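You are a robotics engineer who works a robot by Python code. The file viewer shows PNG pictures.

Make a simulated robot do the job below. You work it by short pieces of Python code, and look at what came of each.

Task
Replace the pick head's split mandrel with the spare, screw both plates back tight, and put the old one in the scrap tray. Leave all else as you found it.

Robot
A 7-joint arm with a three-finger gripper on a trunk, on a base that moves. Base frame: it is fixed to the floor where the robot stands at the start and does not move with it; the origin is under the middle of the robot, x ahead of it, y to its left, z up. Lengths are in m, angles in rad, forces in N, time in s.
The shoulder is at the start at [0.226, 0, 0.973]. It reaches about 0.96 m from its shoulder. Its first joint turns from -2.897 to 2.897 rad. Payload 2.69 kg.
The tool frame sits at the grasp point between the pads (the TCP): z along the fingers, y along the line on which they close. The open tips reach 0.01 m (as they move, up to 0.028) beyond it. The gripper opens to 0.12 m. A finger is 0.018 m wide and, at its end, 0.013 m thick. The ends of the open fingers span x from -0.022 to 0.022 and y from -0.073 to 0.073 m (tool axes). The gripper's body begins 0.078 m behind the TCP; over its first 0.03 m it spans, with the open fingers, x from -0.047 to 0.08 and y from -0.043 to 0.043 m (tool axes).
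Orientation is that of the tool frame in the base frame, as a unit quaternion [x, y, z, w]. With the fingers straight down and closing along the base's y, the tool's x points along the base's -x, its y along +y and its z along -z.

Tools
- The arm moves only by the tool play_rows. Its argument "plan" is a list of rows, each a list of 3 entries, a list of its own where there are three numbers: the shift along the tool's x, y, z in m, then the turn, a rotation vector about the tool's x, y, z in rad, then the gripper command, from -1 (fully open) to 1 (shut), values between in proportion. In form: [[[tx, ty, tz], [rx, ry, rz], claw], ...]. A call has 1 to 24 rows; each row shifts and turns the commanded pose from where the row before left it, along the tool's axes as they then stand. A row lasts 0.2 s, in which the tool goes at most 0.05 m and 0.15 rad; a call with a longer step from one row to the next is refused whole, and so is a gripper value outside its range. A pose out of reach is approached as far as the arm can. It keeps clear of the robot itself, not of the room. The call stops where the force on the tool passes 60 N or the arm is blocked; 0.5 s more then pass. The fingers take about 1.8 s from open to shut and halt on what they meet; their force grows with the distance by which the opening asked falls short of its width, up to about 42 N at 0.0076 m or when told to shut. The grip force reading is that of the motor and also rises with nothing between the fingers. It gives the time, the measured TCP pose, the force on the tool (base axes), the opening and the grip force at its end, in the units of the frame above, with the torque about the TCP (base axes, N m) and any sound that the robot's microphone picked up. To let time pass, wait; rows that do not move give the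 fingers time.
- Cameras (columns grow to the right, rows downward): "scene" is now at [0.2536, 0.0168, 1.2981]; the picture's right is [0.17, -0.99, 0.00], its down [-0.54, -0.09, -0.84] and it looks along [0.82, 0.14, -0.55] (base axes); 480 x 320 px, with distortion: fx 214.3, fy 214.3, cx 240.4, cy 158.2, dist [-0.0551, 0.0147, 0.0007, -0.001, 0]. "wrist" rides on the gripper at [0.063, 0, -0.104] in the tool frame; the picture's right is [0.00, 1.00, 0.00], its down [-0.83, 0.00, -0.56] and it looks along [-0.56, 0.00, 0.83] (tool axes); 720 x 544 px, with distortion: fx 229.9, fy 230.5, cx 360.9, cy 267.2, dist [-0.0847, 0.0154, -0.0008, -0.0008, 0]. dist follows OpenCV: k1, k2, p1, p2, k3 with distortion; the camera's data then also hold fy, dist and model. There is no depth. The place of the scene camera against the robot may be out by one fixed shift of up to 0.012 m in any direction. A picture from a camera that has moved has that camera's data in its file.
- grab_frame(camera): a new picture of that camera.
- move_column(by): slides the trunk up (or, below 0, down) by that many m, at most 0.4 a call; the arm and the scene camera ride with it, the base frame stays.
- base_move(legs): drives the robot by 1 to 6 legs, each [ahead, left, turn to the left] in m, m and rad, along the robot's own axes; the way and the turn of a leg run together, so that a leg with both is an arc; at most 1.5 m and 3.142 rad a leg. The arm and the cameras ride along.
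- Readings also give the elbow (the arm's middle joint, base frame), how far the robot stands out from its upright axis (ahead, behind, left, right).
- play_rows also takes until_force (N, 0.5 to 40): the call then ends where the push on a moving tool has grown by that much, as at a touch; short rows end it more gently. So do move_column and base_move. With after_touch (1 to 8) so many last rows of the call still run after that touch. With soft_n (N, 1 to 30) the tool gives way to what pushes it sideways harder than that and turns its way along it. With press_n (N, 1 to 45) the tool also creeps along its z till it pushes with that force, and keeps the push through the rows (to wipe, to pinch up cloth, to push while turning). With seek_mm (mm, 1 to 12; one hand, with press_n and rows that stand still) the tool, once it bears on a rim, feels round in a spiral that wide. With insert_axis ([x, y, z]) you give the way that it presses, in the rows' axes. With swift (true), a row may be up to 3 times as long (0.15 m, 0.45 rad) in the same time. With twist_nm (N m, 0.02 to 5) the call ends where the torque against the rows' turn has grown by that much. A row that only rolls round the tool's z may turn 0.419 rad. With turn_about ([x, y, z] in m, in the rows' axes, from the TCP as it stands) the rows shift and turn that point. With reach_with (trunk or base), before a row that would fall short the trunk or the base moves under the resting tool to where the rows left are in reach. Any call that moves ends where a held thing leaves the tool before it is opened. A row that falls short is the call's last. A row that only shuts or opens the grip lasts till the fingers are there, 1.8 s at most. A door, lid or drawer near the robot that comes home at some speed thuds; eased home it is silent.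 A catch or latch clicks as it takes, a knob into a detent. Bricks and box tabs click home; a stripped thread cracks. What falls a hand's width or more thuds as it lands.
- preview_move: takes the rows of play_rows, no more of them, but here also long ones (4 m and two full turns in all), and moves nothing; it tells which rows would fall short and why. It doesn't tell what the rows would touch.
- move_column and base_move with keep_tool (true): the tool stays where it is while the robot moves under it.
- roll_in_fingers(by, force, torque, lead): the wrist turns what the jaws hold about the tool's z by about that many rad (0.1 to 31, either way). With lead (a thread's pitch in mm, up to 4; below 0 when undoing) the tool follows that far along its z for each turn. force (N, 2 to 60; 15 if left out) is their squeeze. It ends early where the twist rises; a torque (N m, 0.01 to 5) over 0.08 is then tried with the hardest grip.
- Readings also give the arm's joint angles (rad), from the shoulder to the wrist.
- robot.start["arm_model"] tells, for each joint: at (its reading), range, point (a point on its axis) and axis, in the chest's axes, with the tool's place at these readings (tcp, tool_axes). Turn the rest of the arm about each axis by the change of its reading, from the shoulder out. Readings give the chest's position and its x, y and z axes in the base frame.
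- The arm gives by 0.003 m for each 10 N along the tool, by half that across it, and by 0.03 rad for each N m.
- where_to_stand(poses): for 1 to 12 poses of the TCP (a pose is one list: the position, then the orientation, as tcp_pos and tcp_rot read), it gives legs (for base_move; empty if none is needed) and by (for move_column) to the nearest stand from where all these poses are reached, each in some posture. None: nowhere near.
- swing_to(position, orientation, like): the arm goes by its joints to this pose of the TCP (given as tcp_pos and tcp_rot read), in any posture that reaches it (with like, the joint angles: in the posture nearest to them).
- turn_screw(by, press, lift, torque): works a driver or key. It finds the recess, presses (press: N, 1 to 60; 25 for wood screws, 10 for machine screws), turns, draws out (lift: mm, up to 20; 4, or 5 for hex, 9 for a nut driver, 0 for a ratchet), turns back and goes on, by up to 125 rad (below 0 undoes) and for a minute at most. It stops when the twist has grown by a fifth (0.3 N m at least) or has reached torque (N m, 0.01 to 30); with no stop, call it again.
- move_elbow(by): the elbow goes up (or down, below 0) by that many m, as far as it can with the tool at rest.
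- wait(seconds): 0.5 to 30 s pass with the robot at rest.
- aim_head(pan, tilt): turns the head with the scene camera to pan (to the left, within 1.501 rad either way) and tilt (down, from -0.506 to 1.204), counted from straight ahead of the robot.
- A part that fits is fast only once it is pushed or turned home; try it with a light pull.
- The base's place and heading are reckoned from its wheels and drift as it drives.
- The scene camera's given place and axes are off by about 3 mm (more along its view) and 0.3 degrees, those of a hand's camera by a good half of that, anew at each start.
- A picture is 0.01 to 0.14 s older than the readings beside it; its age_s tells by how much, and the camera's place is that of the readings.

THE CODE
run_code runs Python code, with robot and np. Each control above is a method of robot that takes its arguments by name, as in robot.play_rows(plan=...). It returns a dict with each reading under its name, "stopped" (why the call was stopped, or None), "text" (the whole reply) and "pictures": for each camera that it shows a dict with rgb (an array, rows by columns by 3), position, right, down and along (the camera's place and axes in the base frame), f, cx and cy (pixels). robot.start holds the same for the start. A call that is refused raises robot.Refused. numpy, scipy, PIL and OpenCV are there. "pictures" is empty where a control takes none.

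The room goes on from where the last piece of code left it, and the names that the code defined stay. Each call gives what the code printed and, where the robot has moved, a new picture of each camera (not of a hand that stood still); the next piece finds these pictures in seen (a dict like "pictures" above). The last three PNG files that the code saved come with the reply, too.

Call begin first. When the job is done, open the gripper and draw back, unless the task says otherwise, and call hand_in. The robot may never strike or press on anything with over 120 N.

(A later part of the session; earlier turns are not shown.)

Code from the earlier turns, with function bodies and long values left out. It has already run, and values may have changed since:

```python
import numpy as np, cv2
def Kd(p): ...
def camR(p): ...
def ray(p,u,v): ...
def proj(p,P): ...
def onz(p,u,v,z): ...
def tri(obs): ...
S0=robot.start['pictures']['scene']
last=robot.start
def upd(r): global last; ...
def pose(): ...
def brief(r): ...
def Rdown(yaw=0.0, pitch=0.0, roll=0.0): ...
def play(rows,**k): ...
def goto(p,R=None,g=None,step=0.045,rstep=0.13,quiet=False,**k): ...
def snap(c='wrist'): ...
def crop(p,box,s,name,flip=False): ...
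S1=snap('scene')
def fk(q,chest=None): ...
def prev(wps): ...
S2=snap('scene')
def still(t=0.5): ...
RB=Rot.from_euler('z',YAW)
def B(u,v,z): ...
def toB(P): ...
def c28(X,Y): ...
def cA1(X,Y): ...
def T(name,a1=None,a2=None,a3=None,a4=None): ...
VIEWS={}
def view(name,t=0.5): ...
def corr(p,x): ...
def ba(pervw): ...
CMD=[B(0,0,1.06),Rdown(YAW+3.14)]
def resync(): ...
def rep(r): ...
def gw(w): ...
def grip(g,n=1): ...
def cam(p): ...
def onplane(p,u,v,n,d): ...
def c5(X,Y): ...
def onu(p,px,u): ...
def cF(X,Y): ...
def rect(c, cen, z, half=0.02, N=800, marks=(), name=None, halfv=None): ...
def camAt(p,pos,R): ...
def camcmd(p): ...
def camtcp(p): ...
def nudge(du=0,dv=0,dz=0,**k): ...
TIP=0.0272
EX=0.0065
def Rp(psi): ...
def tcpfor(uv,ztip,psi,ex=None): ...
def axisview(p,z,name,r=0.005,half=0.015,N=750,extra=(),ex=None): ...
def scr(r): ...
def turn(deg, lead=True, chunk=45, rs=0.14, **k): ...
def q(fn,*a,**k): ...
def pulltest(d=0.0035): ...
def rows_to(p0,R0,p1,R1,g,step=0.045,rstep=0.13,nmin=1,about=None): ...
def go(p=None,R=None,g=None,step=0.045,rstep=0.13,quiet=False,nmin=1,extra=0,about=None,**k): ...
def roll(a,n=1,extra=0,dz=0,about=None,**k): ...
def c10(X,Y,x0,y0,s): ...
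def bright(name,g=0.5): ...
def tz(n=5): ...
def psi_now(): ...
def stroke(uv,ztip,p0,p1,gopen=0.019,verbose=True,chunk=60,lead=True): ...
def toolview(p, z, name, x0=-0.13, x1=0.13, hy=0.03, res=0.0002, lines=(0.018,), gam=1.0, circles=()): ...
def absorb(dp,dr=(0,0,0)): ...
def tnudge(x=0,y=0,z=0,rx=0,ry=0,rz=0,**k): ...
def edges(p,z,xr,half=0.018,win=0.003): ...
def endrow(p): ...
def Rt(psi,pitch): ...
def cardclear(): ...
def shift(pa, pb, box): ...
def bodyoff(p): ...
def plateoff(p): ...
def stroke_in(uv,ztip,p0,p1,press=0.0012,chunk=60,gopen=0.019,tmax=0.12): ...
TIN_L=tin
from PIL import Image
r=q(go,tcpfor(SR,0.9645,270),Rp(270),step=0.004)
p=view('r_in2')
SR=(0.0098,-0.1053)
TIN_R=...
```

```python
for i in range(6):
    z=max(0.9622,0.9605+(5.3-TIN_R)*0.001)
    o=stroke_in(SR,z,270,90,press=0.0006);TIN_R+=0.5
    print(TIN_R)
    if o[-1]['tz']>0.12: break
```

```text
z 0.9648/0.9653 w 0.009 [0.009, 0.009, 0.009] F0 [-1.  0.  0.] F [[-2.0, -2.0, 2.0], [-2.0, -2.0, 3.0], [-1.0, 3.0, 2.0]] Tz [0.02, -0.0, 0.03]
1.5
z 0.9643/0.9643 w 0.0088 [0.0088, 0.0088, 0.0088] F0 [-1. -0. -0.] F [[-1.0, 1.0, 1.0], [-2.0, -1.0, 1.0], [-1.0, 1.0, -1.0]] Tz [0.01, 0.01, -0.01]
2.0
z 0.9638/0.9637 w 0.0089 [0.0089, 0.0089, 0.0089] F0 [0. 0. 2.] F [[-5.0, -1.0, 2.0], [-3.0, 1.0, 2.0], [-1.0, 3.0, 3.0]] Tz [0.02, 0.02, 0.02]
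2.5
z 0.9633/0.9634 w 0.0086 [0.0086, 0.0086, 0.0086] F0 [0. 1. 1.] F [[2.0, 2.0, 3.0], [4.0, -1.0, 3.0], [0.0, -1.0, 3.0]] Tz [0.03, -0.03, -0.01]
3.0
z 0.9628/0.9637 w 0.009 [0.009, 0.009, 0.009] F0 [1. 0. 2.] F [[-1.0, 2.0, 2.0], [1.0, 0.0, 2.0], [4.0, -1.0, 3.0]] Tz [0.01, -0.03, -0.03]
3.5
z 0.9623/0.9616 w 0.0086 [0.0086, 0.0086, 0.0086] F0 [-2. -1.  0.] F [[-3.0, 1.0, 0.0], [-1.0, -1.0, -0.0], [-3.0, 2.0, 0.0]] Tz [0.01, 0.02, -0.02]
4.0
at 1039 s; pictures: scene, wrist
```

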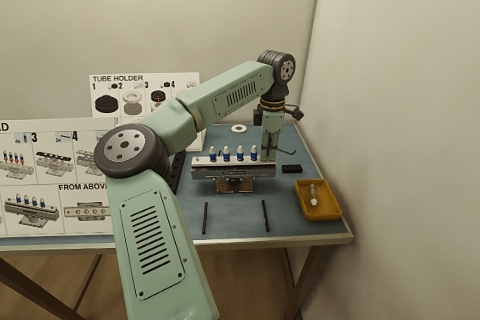

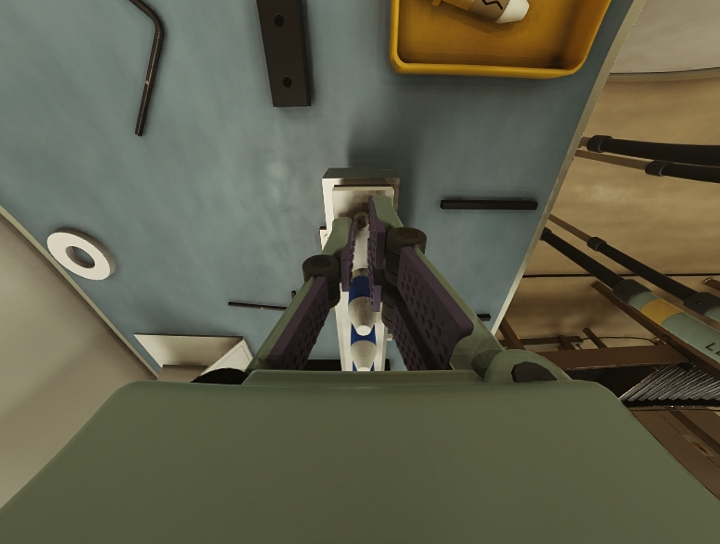

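```python
for i in range(4):
    o=stroke_in(SR,0.9624,270,90,press=0.0,chunk=45,tmax=0.07);TIN_R+=0.125*len(o)
    print(TIN_R)
    if o[-1]['tz']>0.07: break
print(tz(5))
```

```text
z 0.9624/0.9630 w 0.009 [0.009, 0.009, 0.009, 0.009] F0 [-1.  0.  0.] F [[1.0, 2.0, -0.0], [5.0, -1.0, 0.0], [2.0, -2.0, -0.0], [-1.0, -3.0, -1.0]] Tz [0.01, 0.02, -0.02, -0.01]
4.5
z 0.9624/0.9628 w 0.0083 [0.0083, 0.0083, 0.0083, 0.0083] F0 [-0.  0.  0.] F [[1.0, 2.0, -0.0], [0.0, -1.0, 0.0], [-2.0, -1.0, -1.0], [-2.0, -2.0, 0.0]] Tz [0.01, 0.01, 0.03, 0.04]
5.0
z 0.9624/0.9630 w 0.0087 [0.0087] F0 [ 0. -0. -1.] F [[-4.0, -1.0, -1.0]] Tz [0.11]
5.125
(np.float64(0.03396003629197865), array([-3.4, -1.9, -0. ]))
at 1078 s; pictures: scene, wrist
```

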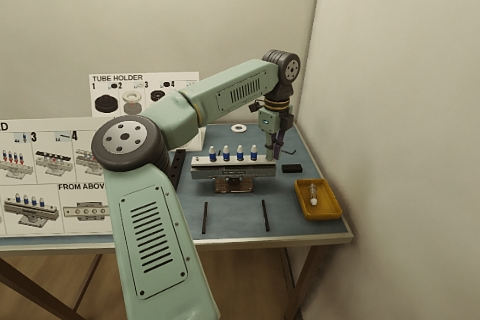

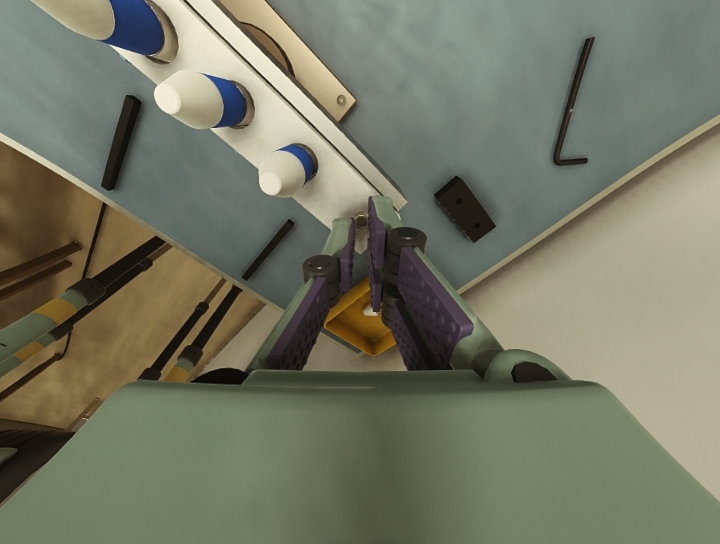

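```python
q(grip,gw(0.019),1)
r=q(go,np.r_[CMD[0][:2],1.065],step=0.03);scr(r)
q(turn,180-psi_now(),lead=False,chunk=150)
SL=(0.0060,0.1105)
r=q(go,tcpfor(SL,1.065-TIP,180),Rp(180));scr(r)
r=q(go,tcpfor(SL,0.985,180),step=0.02,until_force=5);scr(r)
p=view('l_a')
axisview(p,0.9697,'a.png')
```

```text
tip [ 0.0102 -0.1053  1.039 ] psi 225 F [-0.9  0.1 -0.1] Tz -0.014 w 0.0187 ff 0.1  
tip [0.0071 0.1085 1.0397] psi 180 F [ 1.7 -0.3  0.2] Tz -0.018 w 0.0187 ff 0.1  
tip [0.0068 0.1113 0.9873] psi 180 F [-0.1  0.3  0.4] Tz 0.028 w 0.0187 ff 0.1  
axis at [0.0068 0.1111 0.9697] mm/px 0.04
at 1086 s; pictures: scene, wrist, a.png
```

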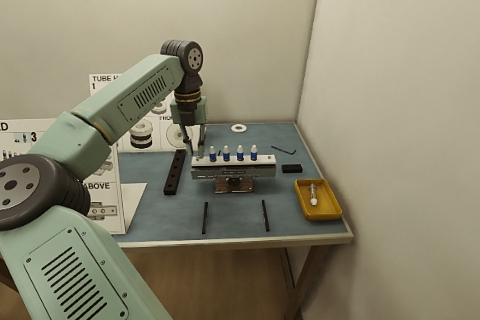

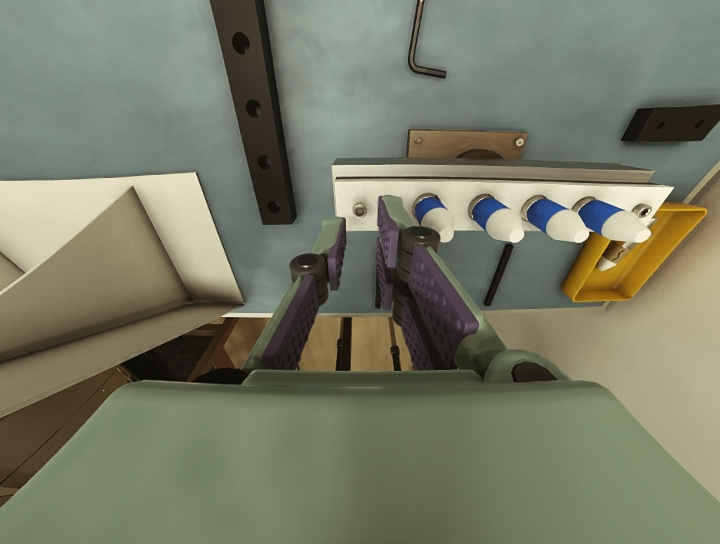

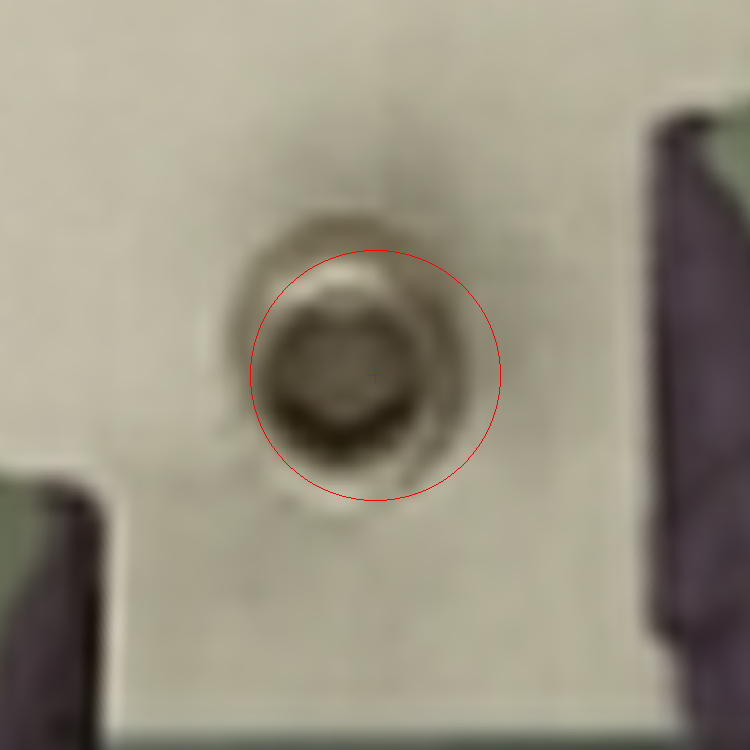

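```python
SL=(0.0060,0.1108)
r=q(go,tcpfor(SL,0.9645,180),step=0.01,until_force=5);scr(r)
for i in range(5):
    z=max(0.9624,0.9605+(5.3-TIN_L)*0.001)
    o=stroke_in(SL,z,180,0,press=0.0003);TIN_L+=0.5
    print(TIN_L)
    if o[-1]['tz']>0.12: break
```

```text
tip [0.0072 0.11   0.9652] psi 180 F [ 0.1 -0.7  0.1] Tz 0.005 w 0.0187 ff 0.1  
z 0.9638/0.9633 w 0.0089 [0.0089, 0.0089, 0.0089] F0 [-0.  1. -1.] F [[-4.0, -1.0, 0.0], [-1.0, -1.0, 3.0], [-4.0, -2.0, 1.0]] Tz [-0.01, -0.03, 0.02]
2.5
z 0.9633/0.9633 w 0.0088 [0.0088, 0.0088, 0.0088] F0 [-0.  0.  2.] F [[0.0, -2.0, 2.0], [-2.0, -0.0, 3.0], [-3.0, -1.0, 3.0]] Tz [-0.03, -0.01, 0.02]
3.0
z 0.9628/0.9627 w 0.0087 [0.0087, 0.0087, 0.0087] F0 [3. 0. 1.] F [[-0.0, -3.0, -0.0], [-6.0, -3.0, -0.0], [-3.0, -3.0, 0.0]] Tz [-0.0, 0.03, -0.02]
3.5
z 0.9624/0.9617 w 0.009 [0.009, 0.009, 0.009] F0 [-1.  0.  1.] F [[-2.0, -2.0, 1.0], [-6.0, -3.0, -0.0], [-4.0, -3.0, -0.0]] Tz [-0.02, 0.04, 0.0]
4.0
z 0.9624/0.9613 w 0.0091 [0.0091, 0.0091, 0.0091] F0 [1. 1. 0.] F [[-1.0, -4.0, -0.0], [-4.0, -3.0, -0.0], [-7.0, -2.0, 0.0]] Tz [-0.0, 0.01, -0.03]
4.5
at 1153 s; pictures: scene, wrist
```

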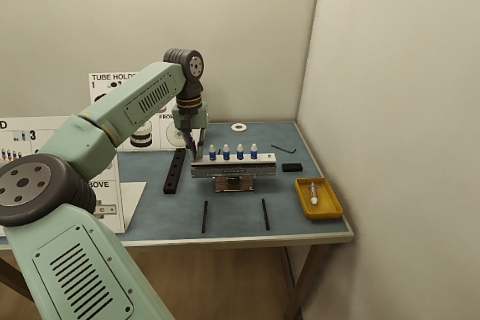

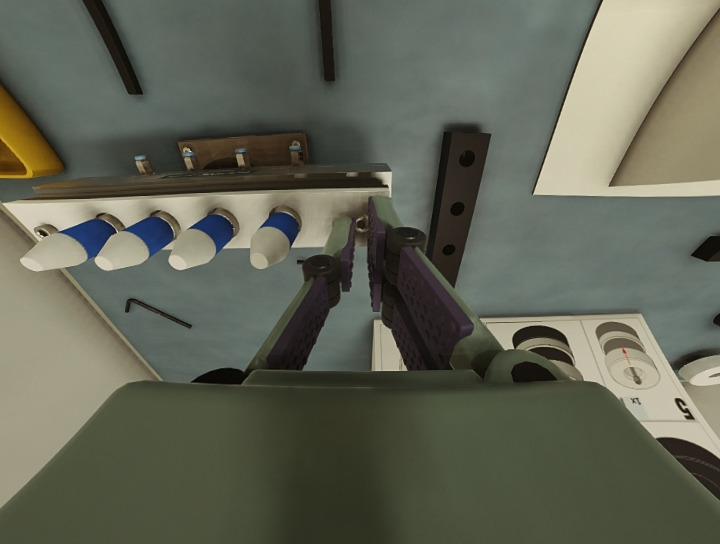

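```python
SL=(0.0055,0.1104)
for i in range(3):
    o=stroke_in(SL,0.9625,180,0,press=0.0,chunk=30,tmax=0.075);TIN_L+=len(o)/12
    print(TIN_L)
    if o[-1]['tz']>0.075: break
print(tz(5),psi_now())
```

```text
tip [0.0052 0.1119 0.9646] psi 90 F [0.3 1.3 4.6] Tz 0.028 w 0.0 ff 35.9  
Traceback (most recent call last):
  File "code112", line 3, in <module>
    o=stroke_in(SL,0.9625,180,0,press=0.0,chunk=30,tmax=0.075);TIN_L+=len(o)/12
  File "code96", line 15, in stroke_in
    scr(r);raise RuntimeError('guard')
           ^^^^^^^^^^^^^^^^^^^^^^^^^^^
RuntimeError: guard
at 1165 s; pictures: scene, wrist
```

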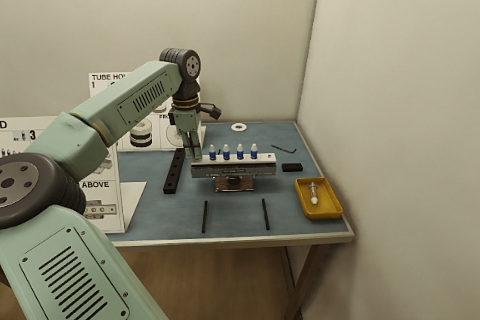

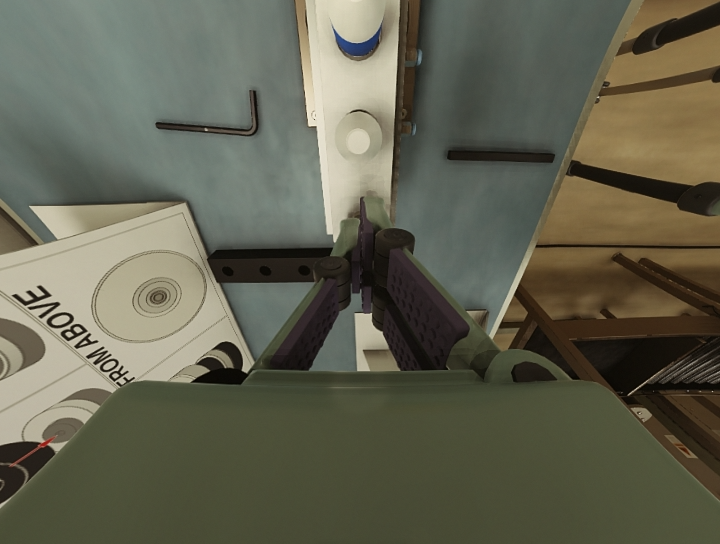

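```python
r=q(nudge,dz=0.008);scr(r)
q(grip,gw(0.019),2)
p=view('l_b');scr(last)
axisview(p,0.967,'a.png')
crop(p,(330,180,400,260),12,'b.png')
```

```text
tip [0.0072 0.1123 0.9706] psi 90 F [0.5 0.5 0.3] Tz -0.013 w 0.0 ff 33.9 stopped in row 1: the held thing left the tool; the commanded pose is now the measured one 
tip [0.0072 0.1123 0.9706] psi 90 F [-0.   0.2 -0.1] Tz -0.026 w 0.0187 ff 0.1  
axis at [0.0072 0.1123 0.967 ] mm/px 0.04
at 1167 s; pictures: scene, wrist, a.png, b.png
```

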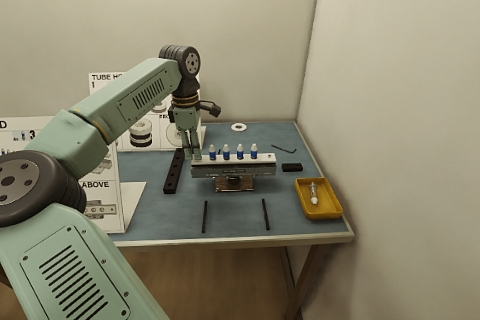

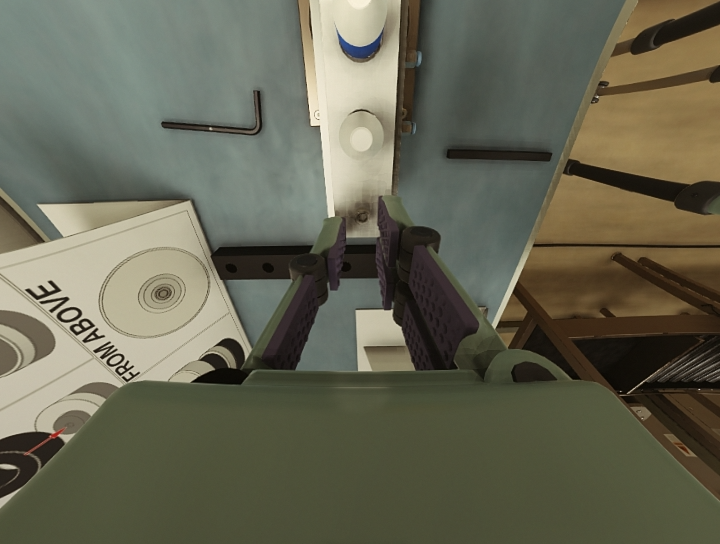

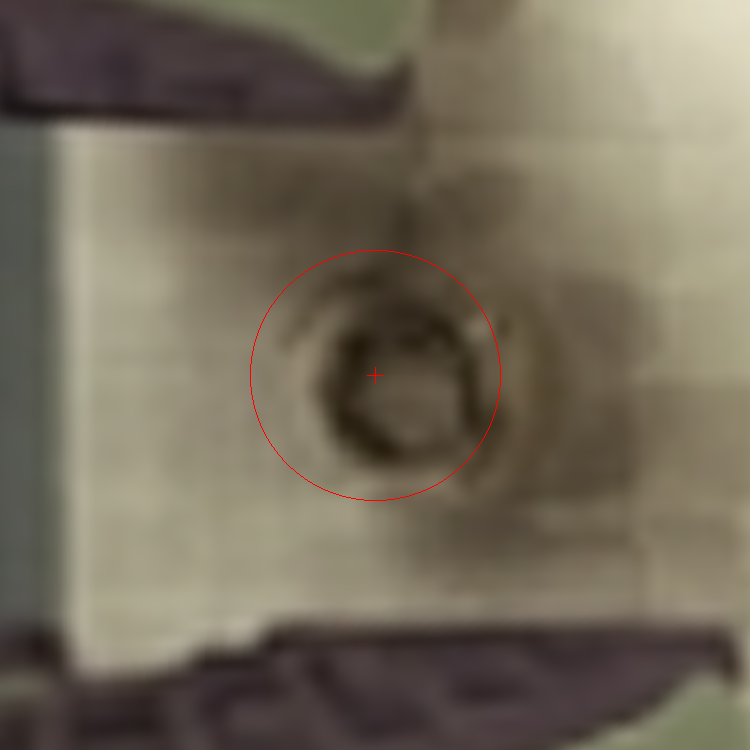

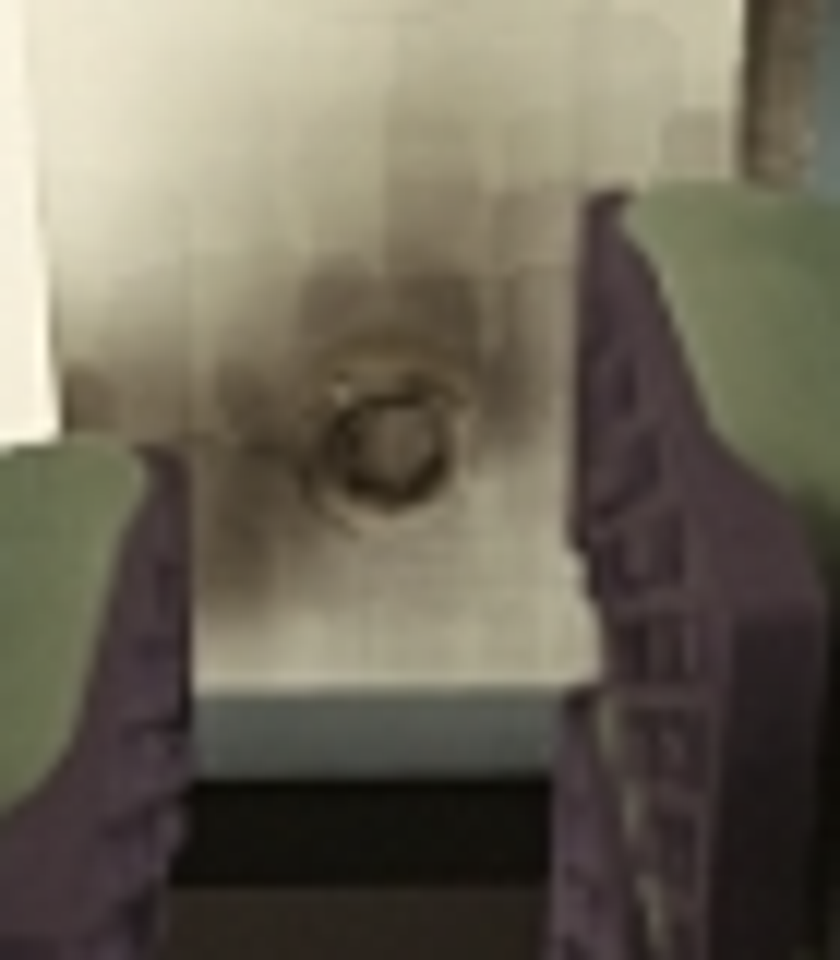

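```python
TIN_L=4.6
SL=(0.0060,0.1110)
q(turn,180-psi_now(),lead=False,chunk=150)
q(grip,gw(0.016),1)
r=q(go,tcpfor(SL,0.966,180),Rp(180),step=0.003,until_force=4);scr(r)
r=q(go,tcpfor(SL,0.957,180),step=0.001,until_force=3);scr(r)
r=still(0.5);scr(r);print(CMD[0][2]-TIP)
```

```text
tip [0.0064 0.1092 0.9649] psi 180 F [-0.  -0.1  0. ] Tz -0.029 w 0.0159 ff 0.0  
tip [0.0046 0.1095 0.9611] psi 180 F [-0.7 -0.1  0.4] Tz 0.030 w 0.0159 ff 0.0 stopped in row 9: the force on the tool changed by as much as was asked; the commanded pose now lies on the row's line, as far along as the tool got 
tip [0.0046 0.1095 0.9611] psi 180 F [-0.5  0.2  0.7] Tz 0.018 w 0.0159 ff 0.1  
0.9611030870876164
at 1174 s; pictures: scene, wrist
```

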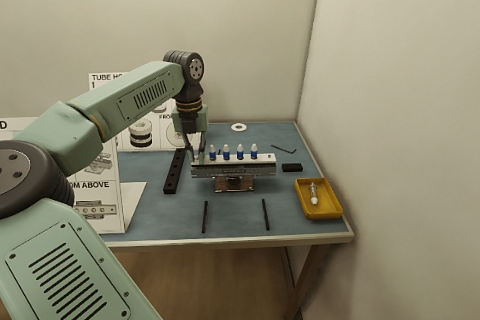

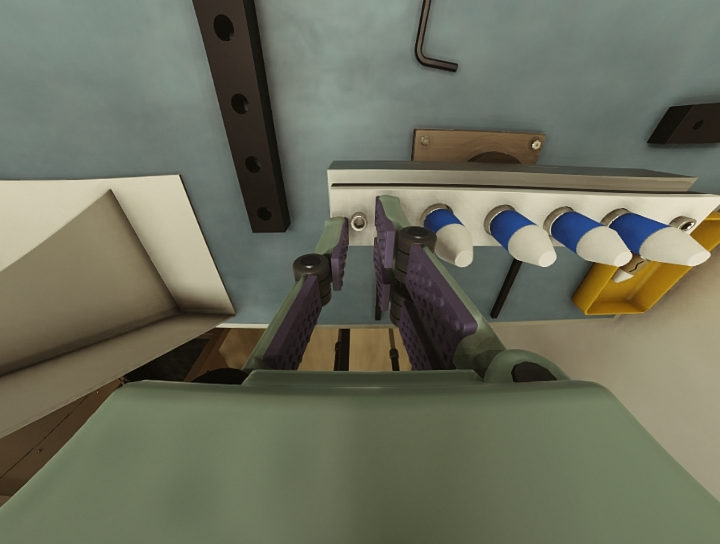

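```python
def stroke_t(uv,ztip,p0,p1,chunk=30,gopen=0.019,tmax=0.2,gs=0.002,pic=None,n=2):
    q(grip,gw(gopen),1)
    d=p0-psi_now()
    if abs(d)>1:
        q(nudge,dz=0.0015)
        q(turn,d,lead=False,chunk=150)
    q(go,tcpfor(uv,ztip,p0),Rp(p0),step=0.004)
    if pic: view(pic)
    r=q(grip,gw(gs),2);w0=r['width'];assert 0.0075<w0<0.012,('grip width',w0)
    print('w0',w0,'F0',RB.inv().apply(r['contact_force']).round(0),'z %.4f'%(r['tcp_pos'][2]-TIP))
    m=int(np.ceil(abs(p1-p0)/chunk));T=[]
    for i in range(m):
        r=q(turn,(p1-p0)/m,lead=False,chunk=150)[-1]
        t,F=tz(n);t=(t*n+r['tz'])/(n+1);T.append(t)
        print('  psi %.0f Tz %.3f (%.2f)'%(psi_now(),t,r['tz']),F,'w',last['width'],'z %.4f'%(last['tcp_pos'][2]-TIP),[l for l in r['text'].split('\n') if 'sound' in l or 'hear' in l or 'microphone' in l] or '')
        if r['stopped'] or np.linalg.norm(F)>14 or last['width']<0.007:
            print('guard',r['stopped']);return T
        if t>tmax: break
    return T
T=stroke_t(SL,0.9613,180,0,pic='l_h0',tmax=0.08)
```

```text
w0 0.009 F0 [ 0.  2. -0.] z 0.9604
  psi 150 Tz 0.020 (-0.02) [0.2 2.6 2.4] w 0.009 z 0.9602 
  psi 120 Tz 0.011 (0.04) [1.2 5.6 2.6] w 0.009 z 0.9621 
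  psi 90 Tz 0.001 (0.06) [2.8 4.7 2.5] w 0.009 z 0.9617 
  psi 60 Tz 0.037 (0.06) [3.9 5.2 2.2] w 0.009 z 0.9625 
  psi 30 Tz 0.046 (0.09) [5.2 4.1 2.3] w 0.009 z 0.9612 
  psi -0 Tz 0.084 (0.13) [6.9 4.4 2.9] w 0.009 z 0.9600
at 1190 s; pictures: scene, wrist
```

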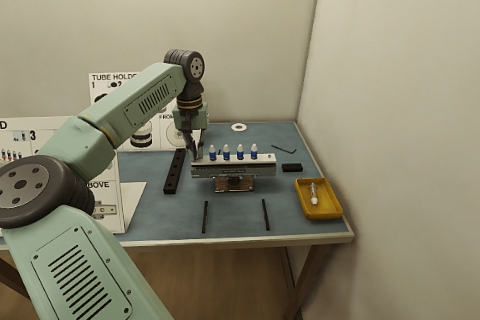

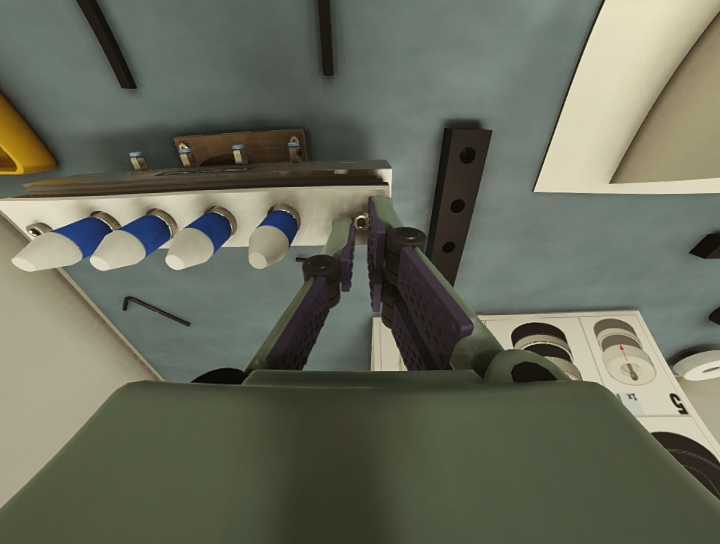

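```python
SL=(0.0064,0.1113)
T=stroke_t(SL,0.9613,180,60,chunk=15,pic='l_h1',tmax=0.3)
axisview(VIEWS['l_h0'],0.9665,'a.png',half=0.01)
axisview(VIEWS['l_h1'],0.9665,'b.png',half=0.01)
```

```text
w0 0.0088 F0 [-0.  2.  1.] z 0.9613
  psi 165 Tz 0.139 (0.19) [-2.2  2.1 -0.1] w 0.0089 z 0.9620 
  psi 150 Tz 0.118 (0.18) [-2.6  2.7  1.5] w 0.0093 z 0.9618 
  psi 135 Tz 0.110 (0.16) [-4.6  5.5  1.7] w 0.0097 z 0.9615 
  psi 120 Tz 0.073 (0.08) [-1.7  7.8  2.3] w 0.0092 z 0.9612 
  psi 105 Tz -0.167 (-0.15) [-6.1 13.9  2.4] w 0.0056 z 0.9608 
guard None
axis at [0.0046 0.1095 0.9665] mm/px 0.02666666666666667
axis at [0.0047 0.109  0.9665] mm/px 0.02666666666666667
at 1208 s; pictures: scene, wrist, a.png, b.png
```

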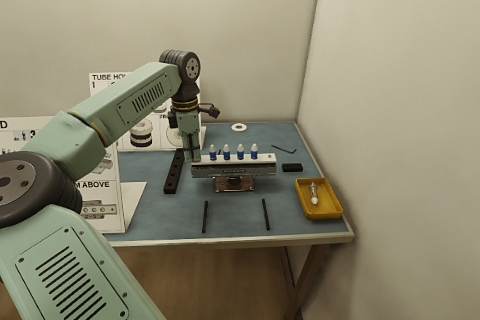

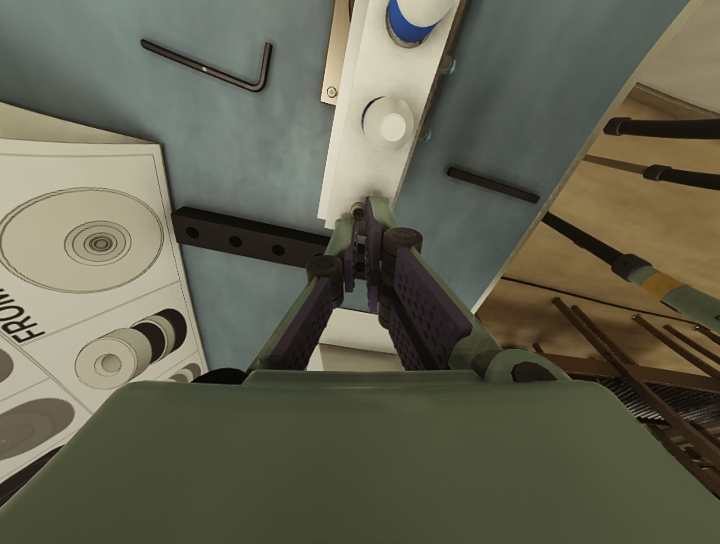

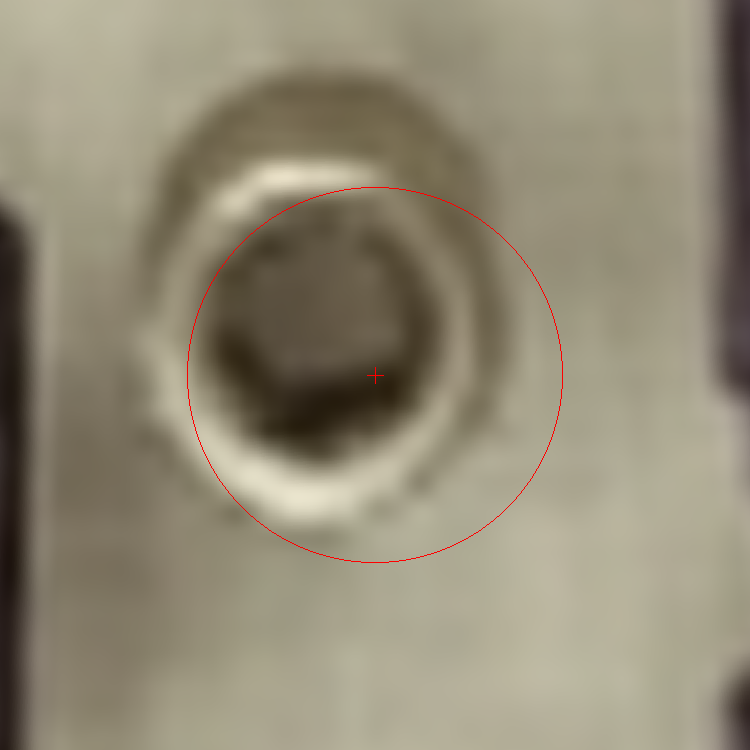

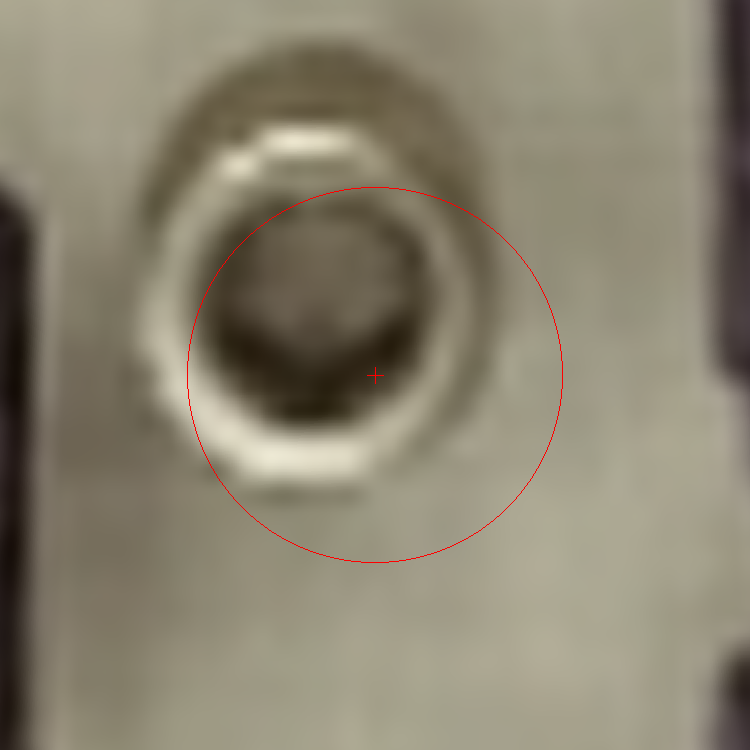

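```python
q(grip,gw(0.022),2)
p=view('l_h2');axisview(p,0.9665,'a.png',half=0.01)
r=q(go,np.r_[CMD[0][:2],1.075],step=0.03);scr(r)
print(list(VIEWS.keys()))
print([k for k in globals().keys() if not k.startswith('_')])
import glob;print(glob.glob('*.png'))
```

```text
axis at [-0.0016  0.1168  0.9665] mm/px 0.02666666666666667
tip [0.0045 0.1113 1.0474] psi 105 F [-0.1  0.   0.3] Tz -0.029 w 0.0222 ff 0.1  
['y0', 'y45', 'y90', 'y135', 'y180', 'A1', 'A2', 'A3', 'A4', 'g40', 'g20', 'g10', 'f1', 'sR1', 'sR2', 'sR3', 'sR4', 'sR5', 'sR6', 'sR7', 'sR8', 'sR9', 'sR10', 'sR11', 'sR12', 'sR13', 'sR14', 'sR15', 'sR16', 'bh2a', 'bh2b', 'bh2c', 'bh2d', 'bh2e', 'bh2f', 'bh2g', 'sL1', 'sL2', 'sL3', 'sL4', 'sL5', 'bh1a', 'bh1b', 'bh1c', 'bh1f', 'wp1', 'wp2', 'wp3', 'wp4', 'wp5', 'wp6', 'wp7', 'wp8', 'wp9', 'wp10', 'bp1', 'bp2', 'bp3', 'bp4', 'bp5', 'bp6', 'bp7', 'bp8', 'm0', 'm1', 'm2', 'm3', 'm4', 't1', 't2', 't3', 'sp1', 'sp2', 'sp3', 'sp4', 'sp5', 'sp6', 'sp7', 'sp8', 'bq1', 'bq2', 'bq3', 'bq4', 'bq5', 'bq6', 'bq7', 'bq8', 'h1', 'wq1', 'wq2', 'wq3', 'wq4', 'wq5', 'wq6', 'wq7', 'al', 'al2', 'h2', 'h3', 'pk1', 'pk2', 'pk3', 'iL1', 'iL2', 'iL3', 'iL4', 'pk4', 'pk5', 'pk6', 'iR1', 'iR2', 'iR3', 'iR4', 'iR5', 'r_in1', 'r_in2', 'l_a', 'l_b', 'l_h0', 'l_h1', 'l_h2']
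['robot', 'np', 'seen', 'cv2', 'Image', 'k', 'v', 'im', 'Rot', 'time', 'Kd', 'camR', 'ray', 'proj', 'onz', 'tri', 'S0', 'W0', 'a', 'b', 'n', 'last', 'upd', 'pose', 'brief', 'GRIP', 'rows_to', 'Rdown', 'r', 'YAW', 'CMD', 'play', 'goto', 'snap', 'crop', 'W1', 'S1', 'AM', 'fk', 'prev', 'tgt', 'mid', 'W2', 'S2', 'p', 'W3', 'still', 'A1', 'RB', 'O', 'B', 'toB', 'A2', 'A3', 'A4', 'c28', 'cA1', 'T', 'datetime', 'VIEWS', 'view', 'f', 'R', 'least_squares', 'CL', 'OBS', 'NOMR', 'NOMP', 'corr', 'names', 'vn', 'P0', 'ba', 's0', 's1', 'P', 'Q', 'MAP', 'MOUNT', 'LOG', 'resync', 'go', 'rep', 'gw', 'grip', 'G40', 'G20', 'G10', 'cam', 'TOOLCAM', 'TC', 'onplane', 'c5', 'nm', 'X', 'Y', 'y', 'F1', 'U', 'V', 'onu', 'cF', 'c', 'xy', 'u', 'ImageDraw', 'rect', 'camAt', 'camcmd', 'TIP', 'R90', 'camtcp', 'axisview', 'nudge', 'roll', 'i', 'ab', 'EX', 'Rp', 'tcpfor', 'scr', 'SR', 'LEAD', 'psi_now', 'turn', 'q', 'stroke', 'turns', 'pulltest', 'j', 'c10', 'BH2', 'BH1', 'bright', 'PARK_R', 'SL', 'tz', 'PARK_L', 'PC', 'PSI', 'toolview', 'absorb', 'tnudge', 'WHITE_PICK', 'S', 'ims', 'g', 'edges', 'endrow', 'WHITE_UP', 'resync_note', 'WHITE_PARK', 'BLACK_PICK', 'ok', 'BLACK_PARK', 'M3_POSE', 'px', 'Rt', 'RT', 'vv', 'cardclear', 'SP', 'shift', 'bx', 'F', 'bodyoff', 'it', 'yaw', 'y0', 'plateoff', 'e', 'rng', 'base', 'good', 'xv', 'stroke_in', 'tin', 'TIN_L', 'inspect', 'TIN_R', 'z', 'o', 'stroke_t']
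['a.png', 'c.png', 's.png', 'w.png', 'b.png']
at 1212 s; pictures: scene, wrist, a.png
```

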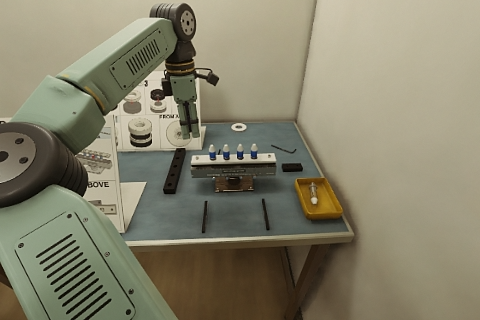

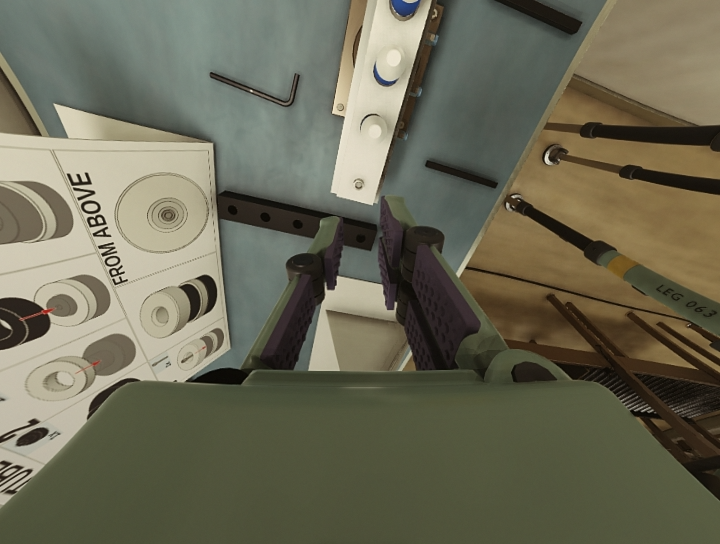

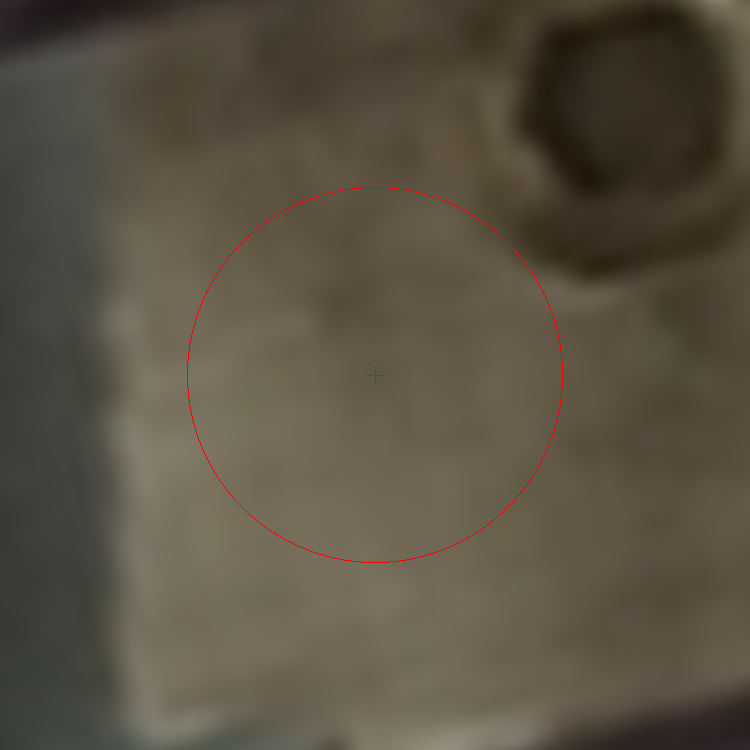

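```python
for nm,p in [('a.png',S0),('b.png',S1),('c.png',S2)]:
    print(nm,p['rgb'].shape)
    Image.fromarray(p['rgb']).resize((1440,960),Image.LANCZOS).save(nm)
```

```text
a.png (320, 480, 3)
b.png (320, 480, 3)
c.png (320, 480, 3)
at 1212 s; pictures: a.png, b.png, c.png
```

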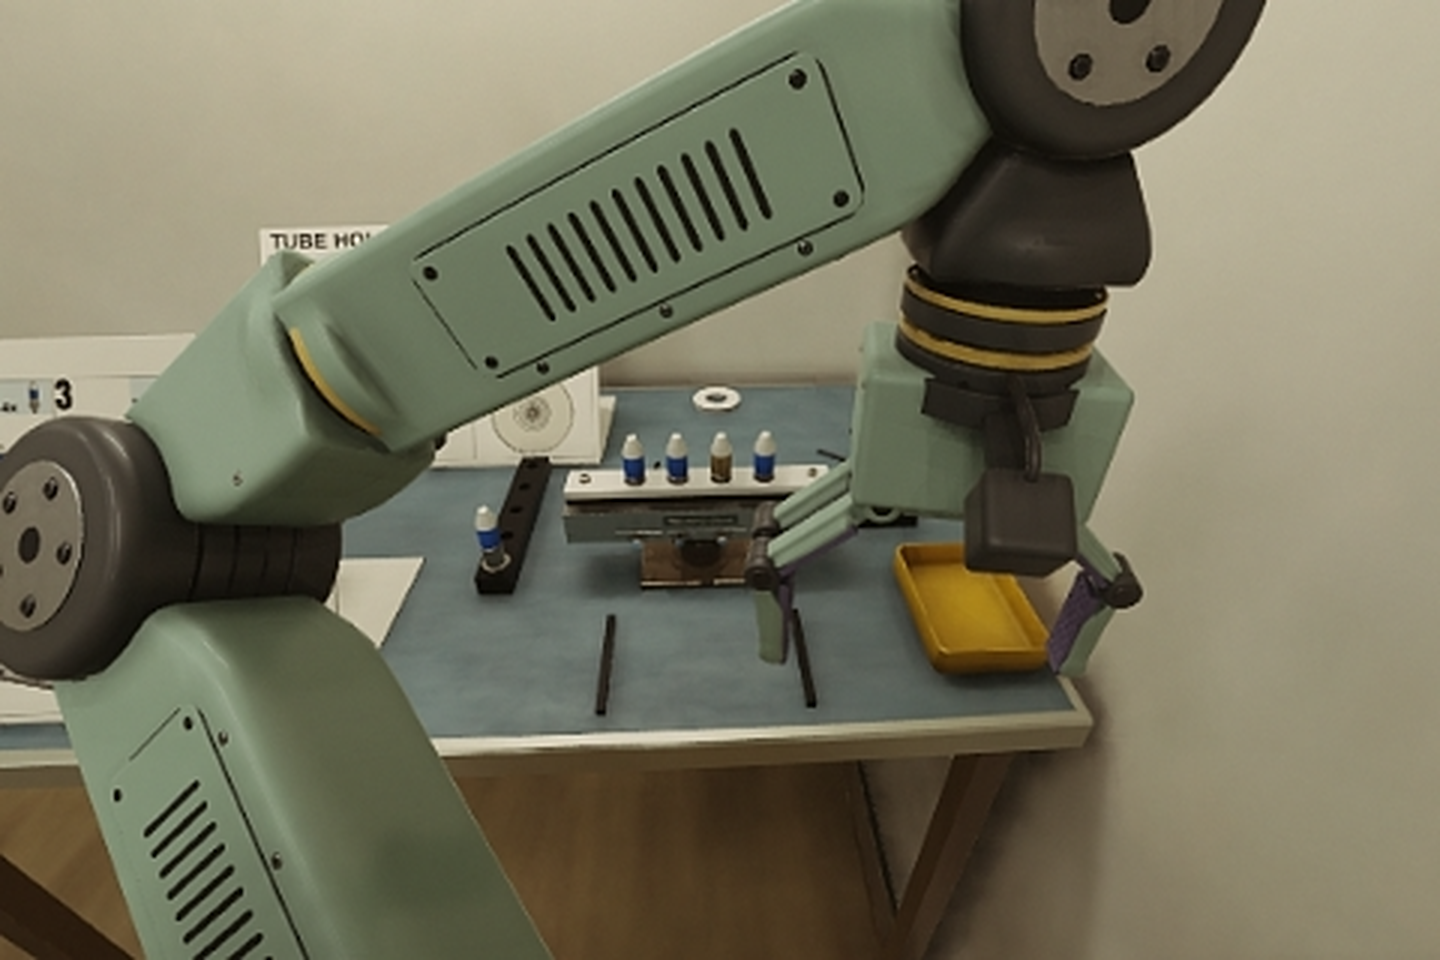

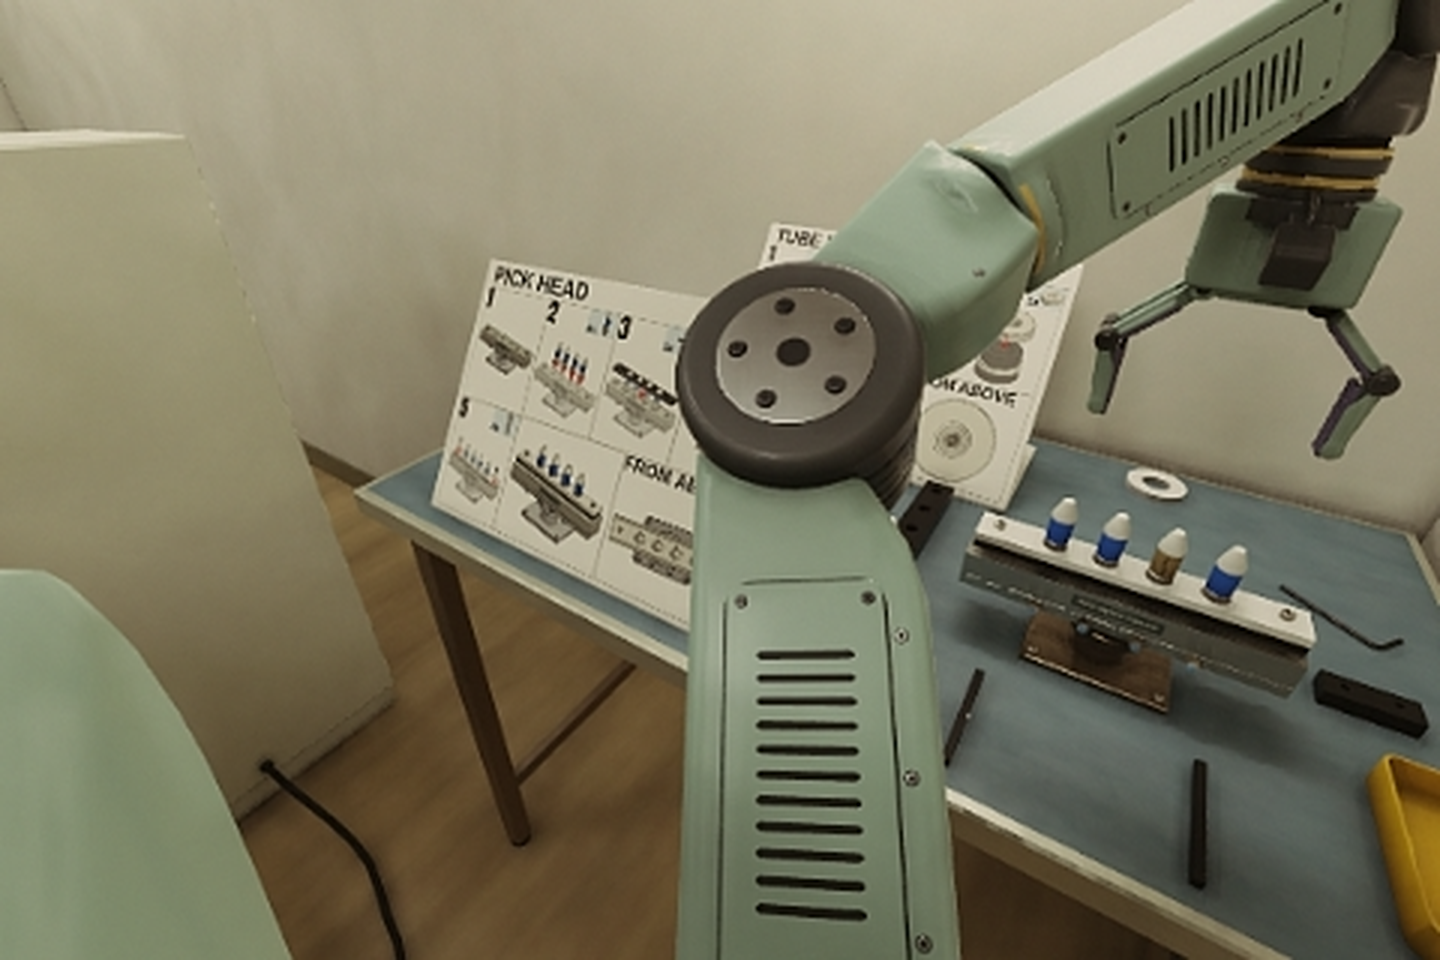

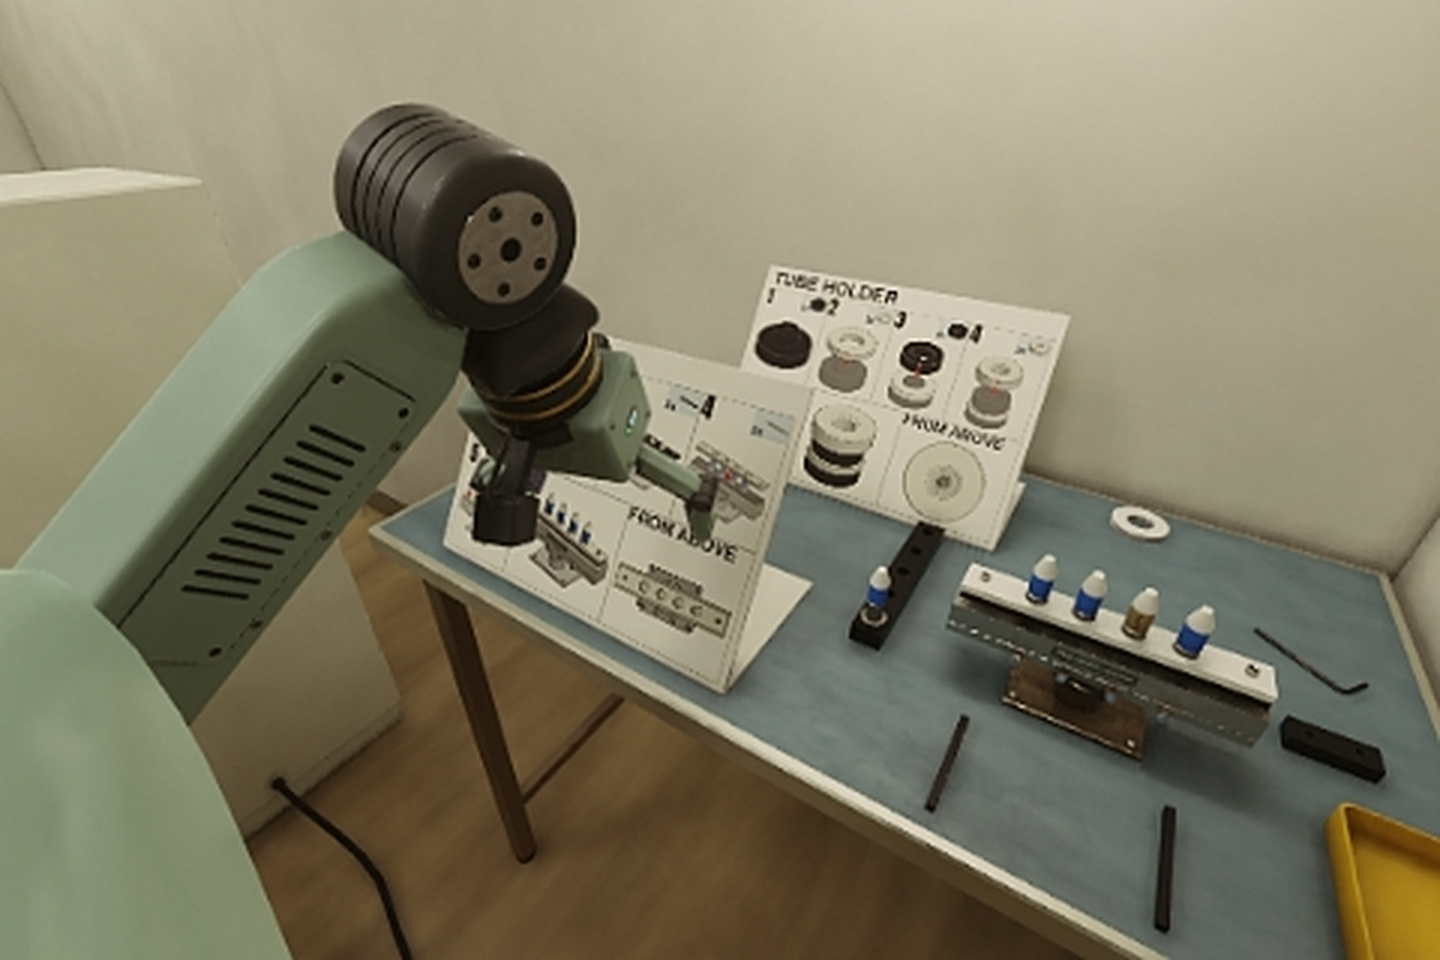

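```python
q(turn,180-psi_now(),lead=False,chunk=150)
q(grip,gw(0.019),1)
SR=(0.0096,-0.1054)
r=q(go,tcpfor(SR,1.045,180),Rp(180));scr(r)
q(turn,270-psi_now(),lead=False,chunk=150)
r=q(go,tcpfor(SR,0.968,270),Rp(270),step=0.02,until_force=4);scr(r)
r=q(go,tcpfor(SR,0.957,270),step=0.001,until_force=3);scr(r)
print(CMD[0][2]-TIP)
p=view('r_h0');axisview(p,0.9665,'a.png',half=0.01)
```

```text
tip [ 0.0063 -0.1097  1.045 ] psi 180 F [-0.6  0.5  0. ] Tz -0.023 w 0.0187 ff 0.1  
tip [ 0.0103 -0.1076  0.967 ] psi 270 F [0.  0.2 0.4] Tz 0.020 w 0.0187 ff 0.1  
tip [ 0.0106 -0.106   0.9594] psi 270 F [-0.4  0.1  0.7] Tz 0.017 w 0.0187 ff 0.0 stopped in row 11: the force on the tool changed by as much as was asked; the commanded pose now lies on the row's line, as far along as the tool got 
0.9593991755682141
axis at [ 0.0098 -0.1069  0.9665] mm/px 0.02666666666666667
at 1226 s; pictures: scene, wrist, a.png
```

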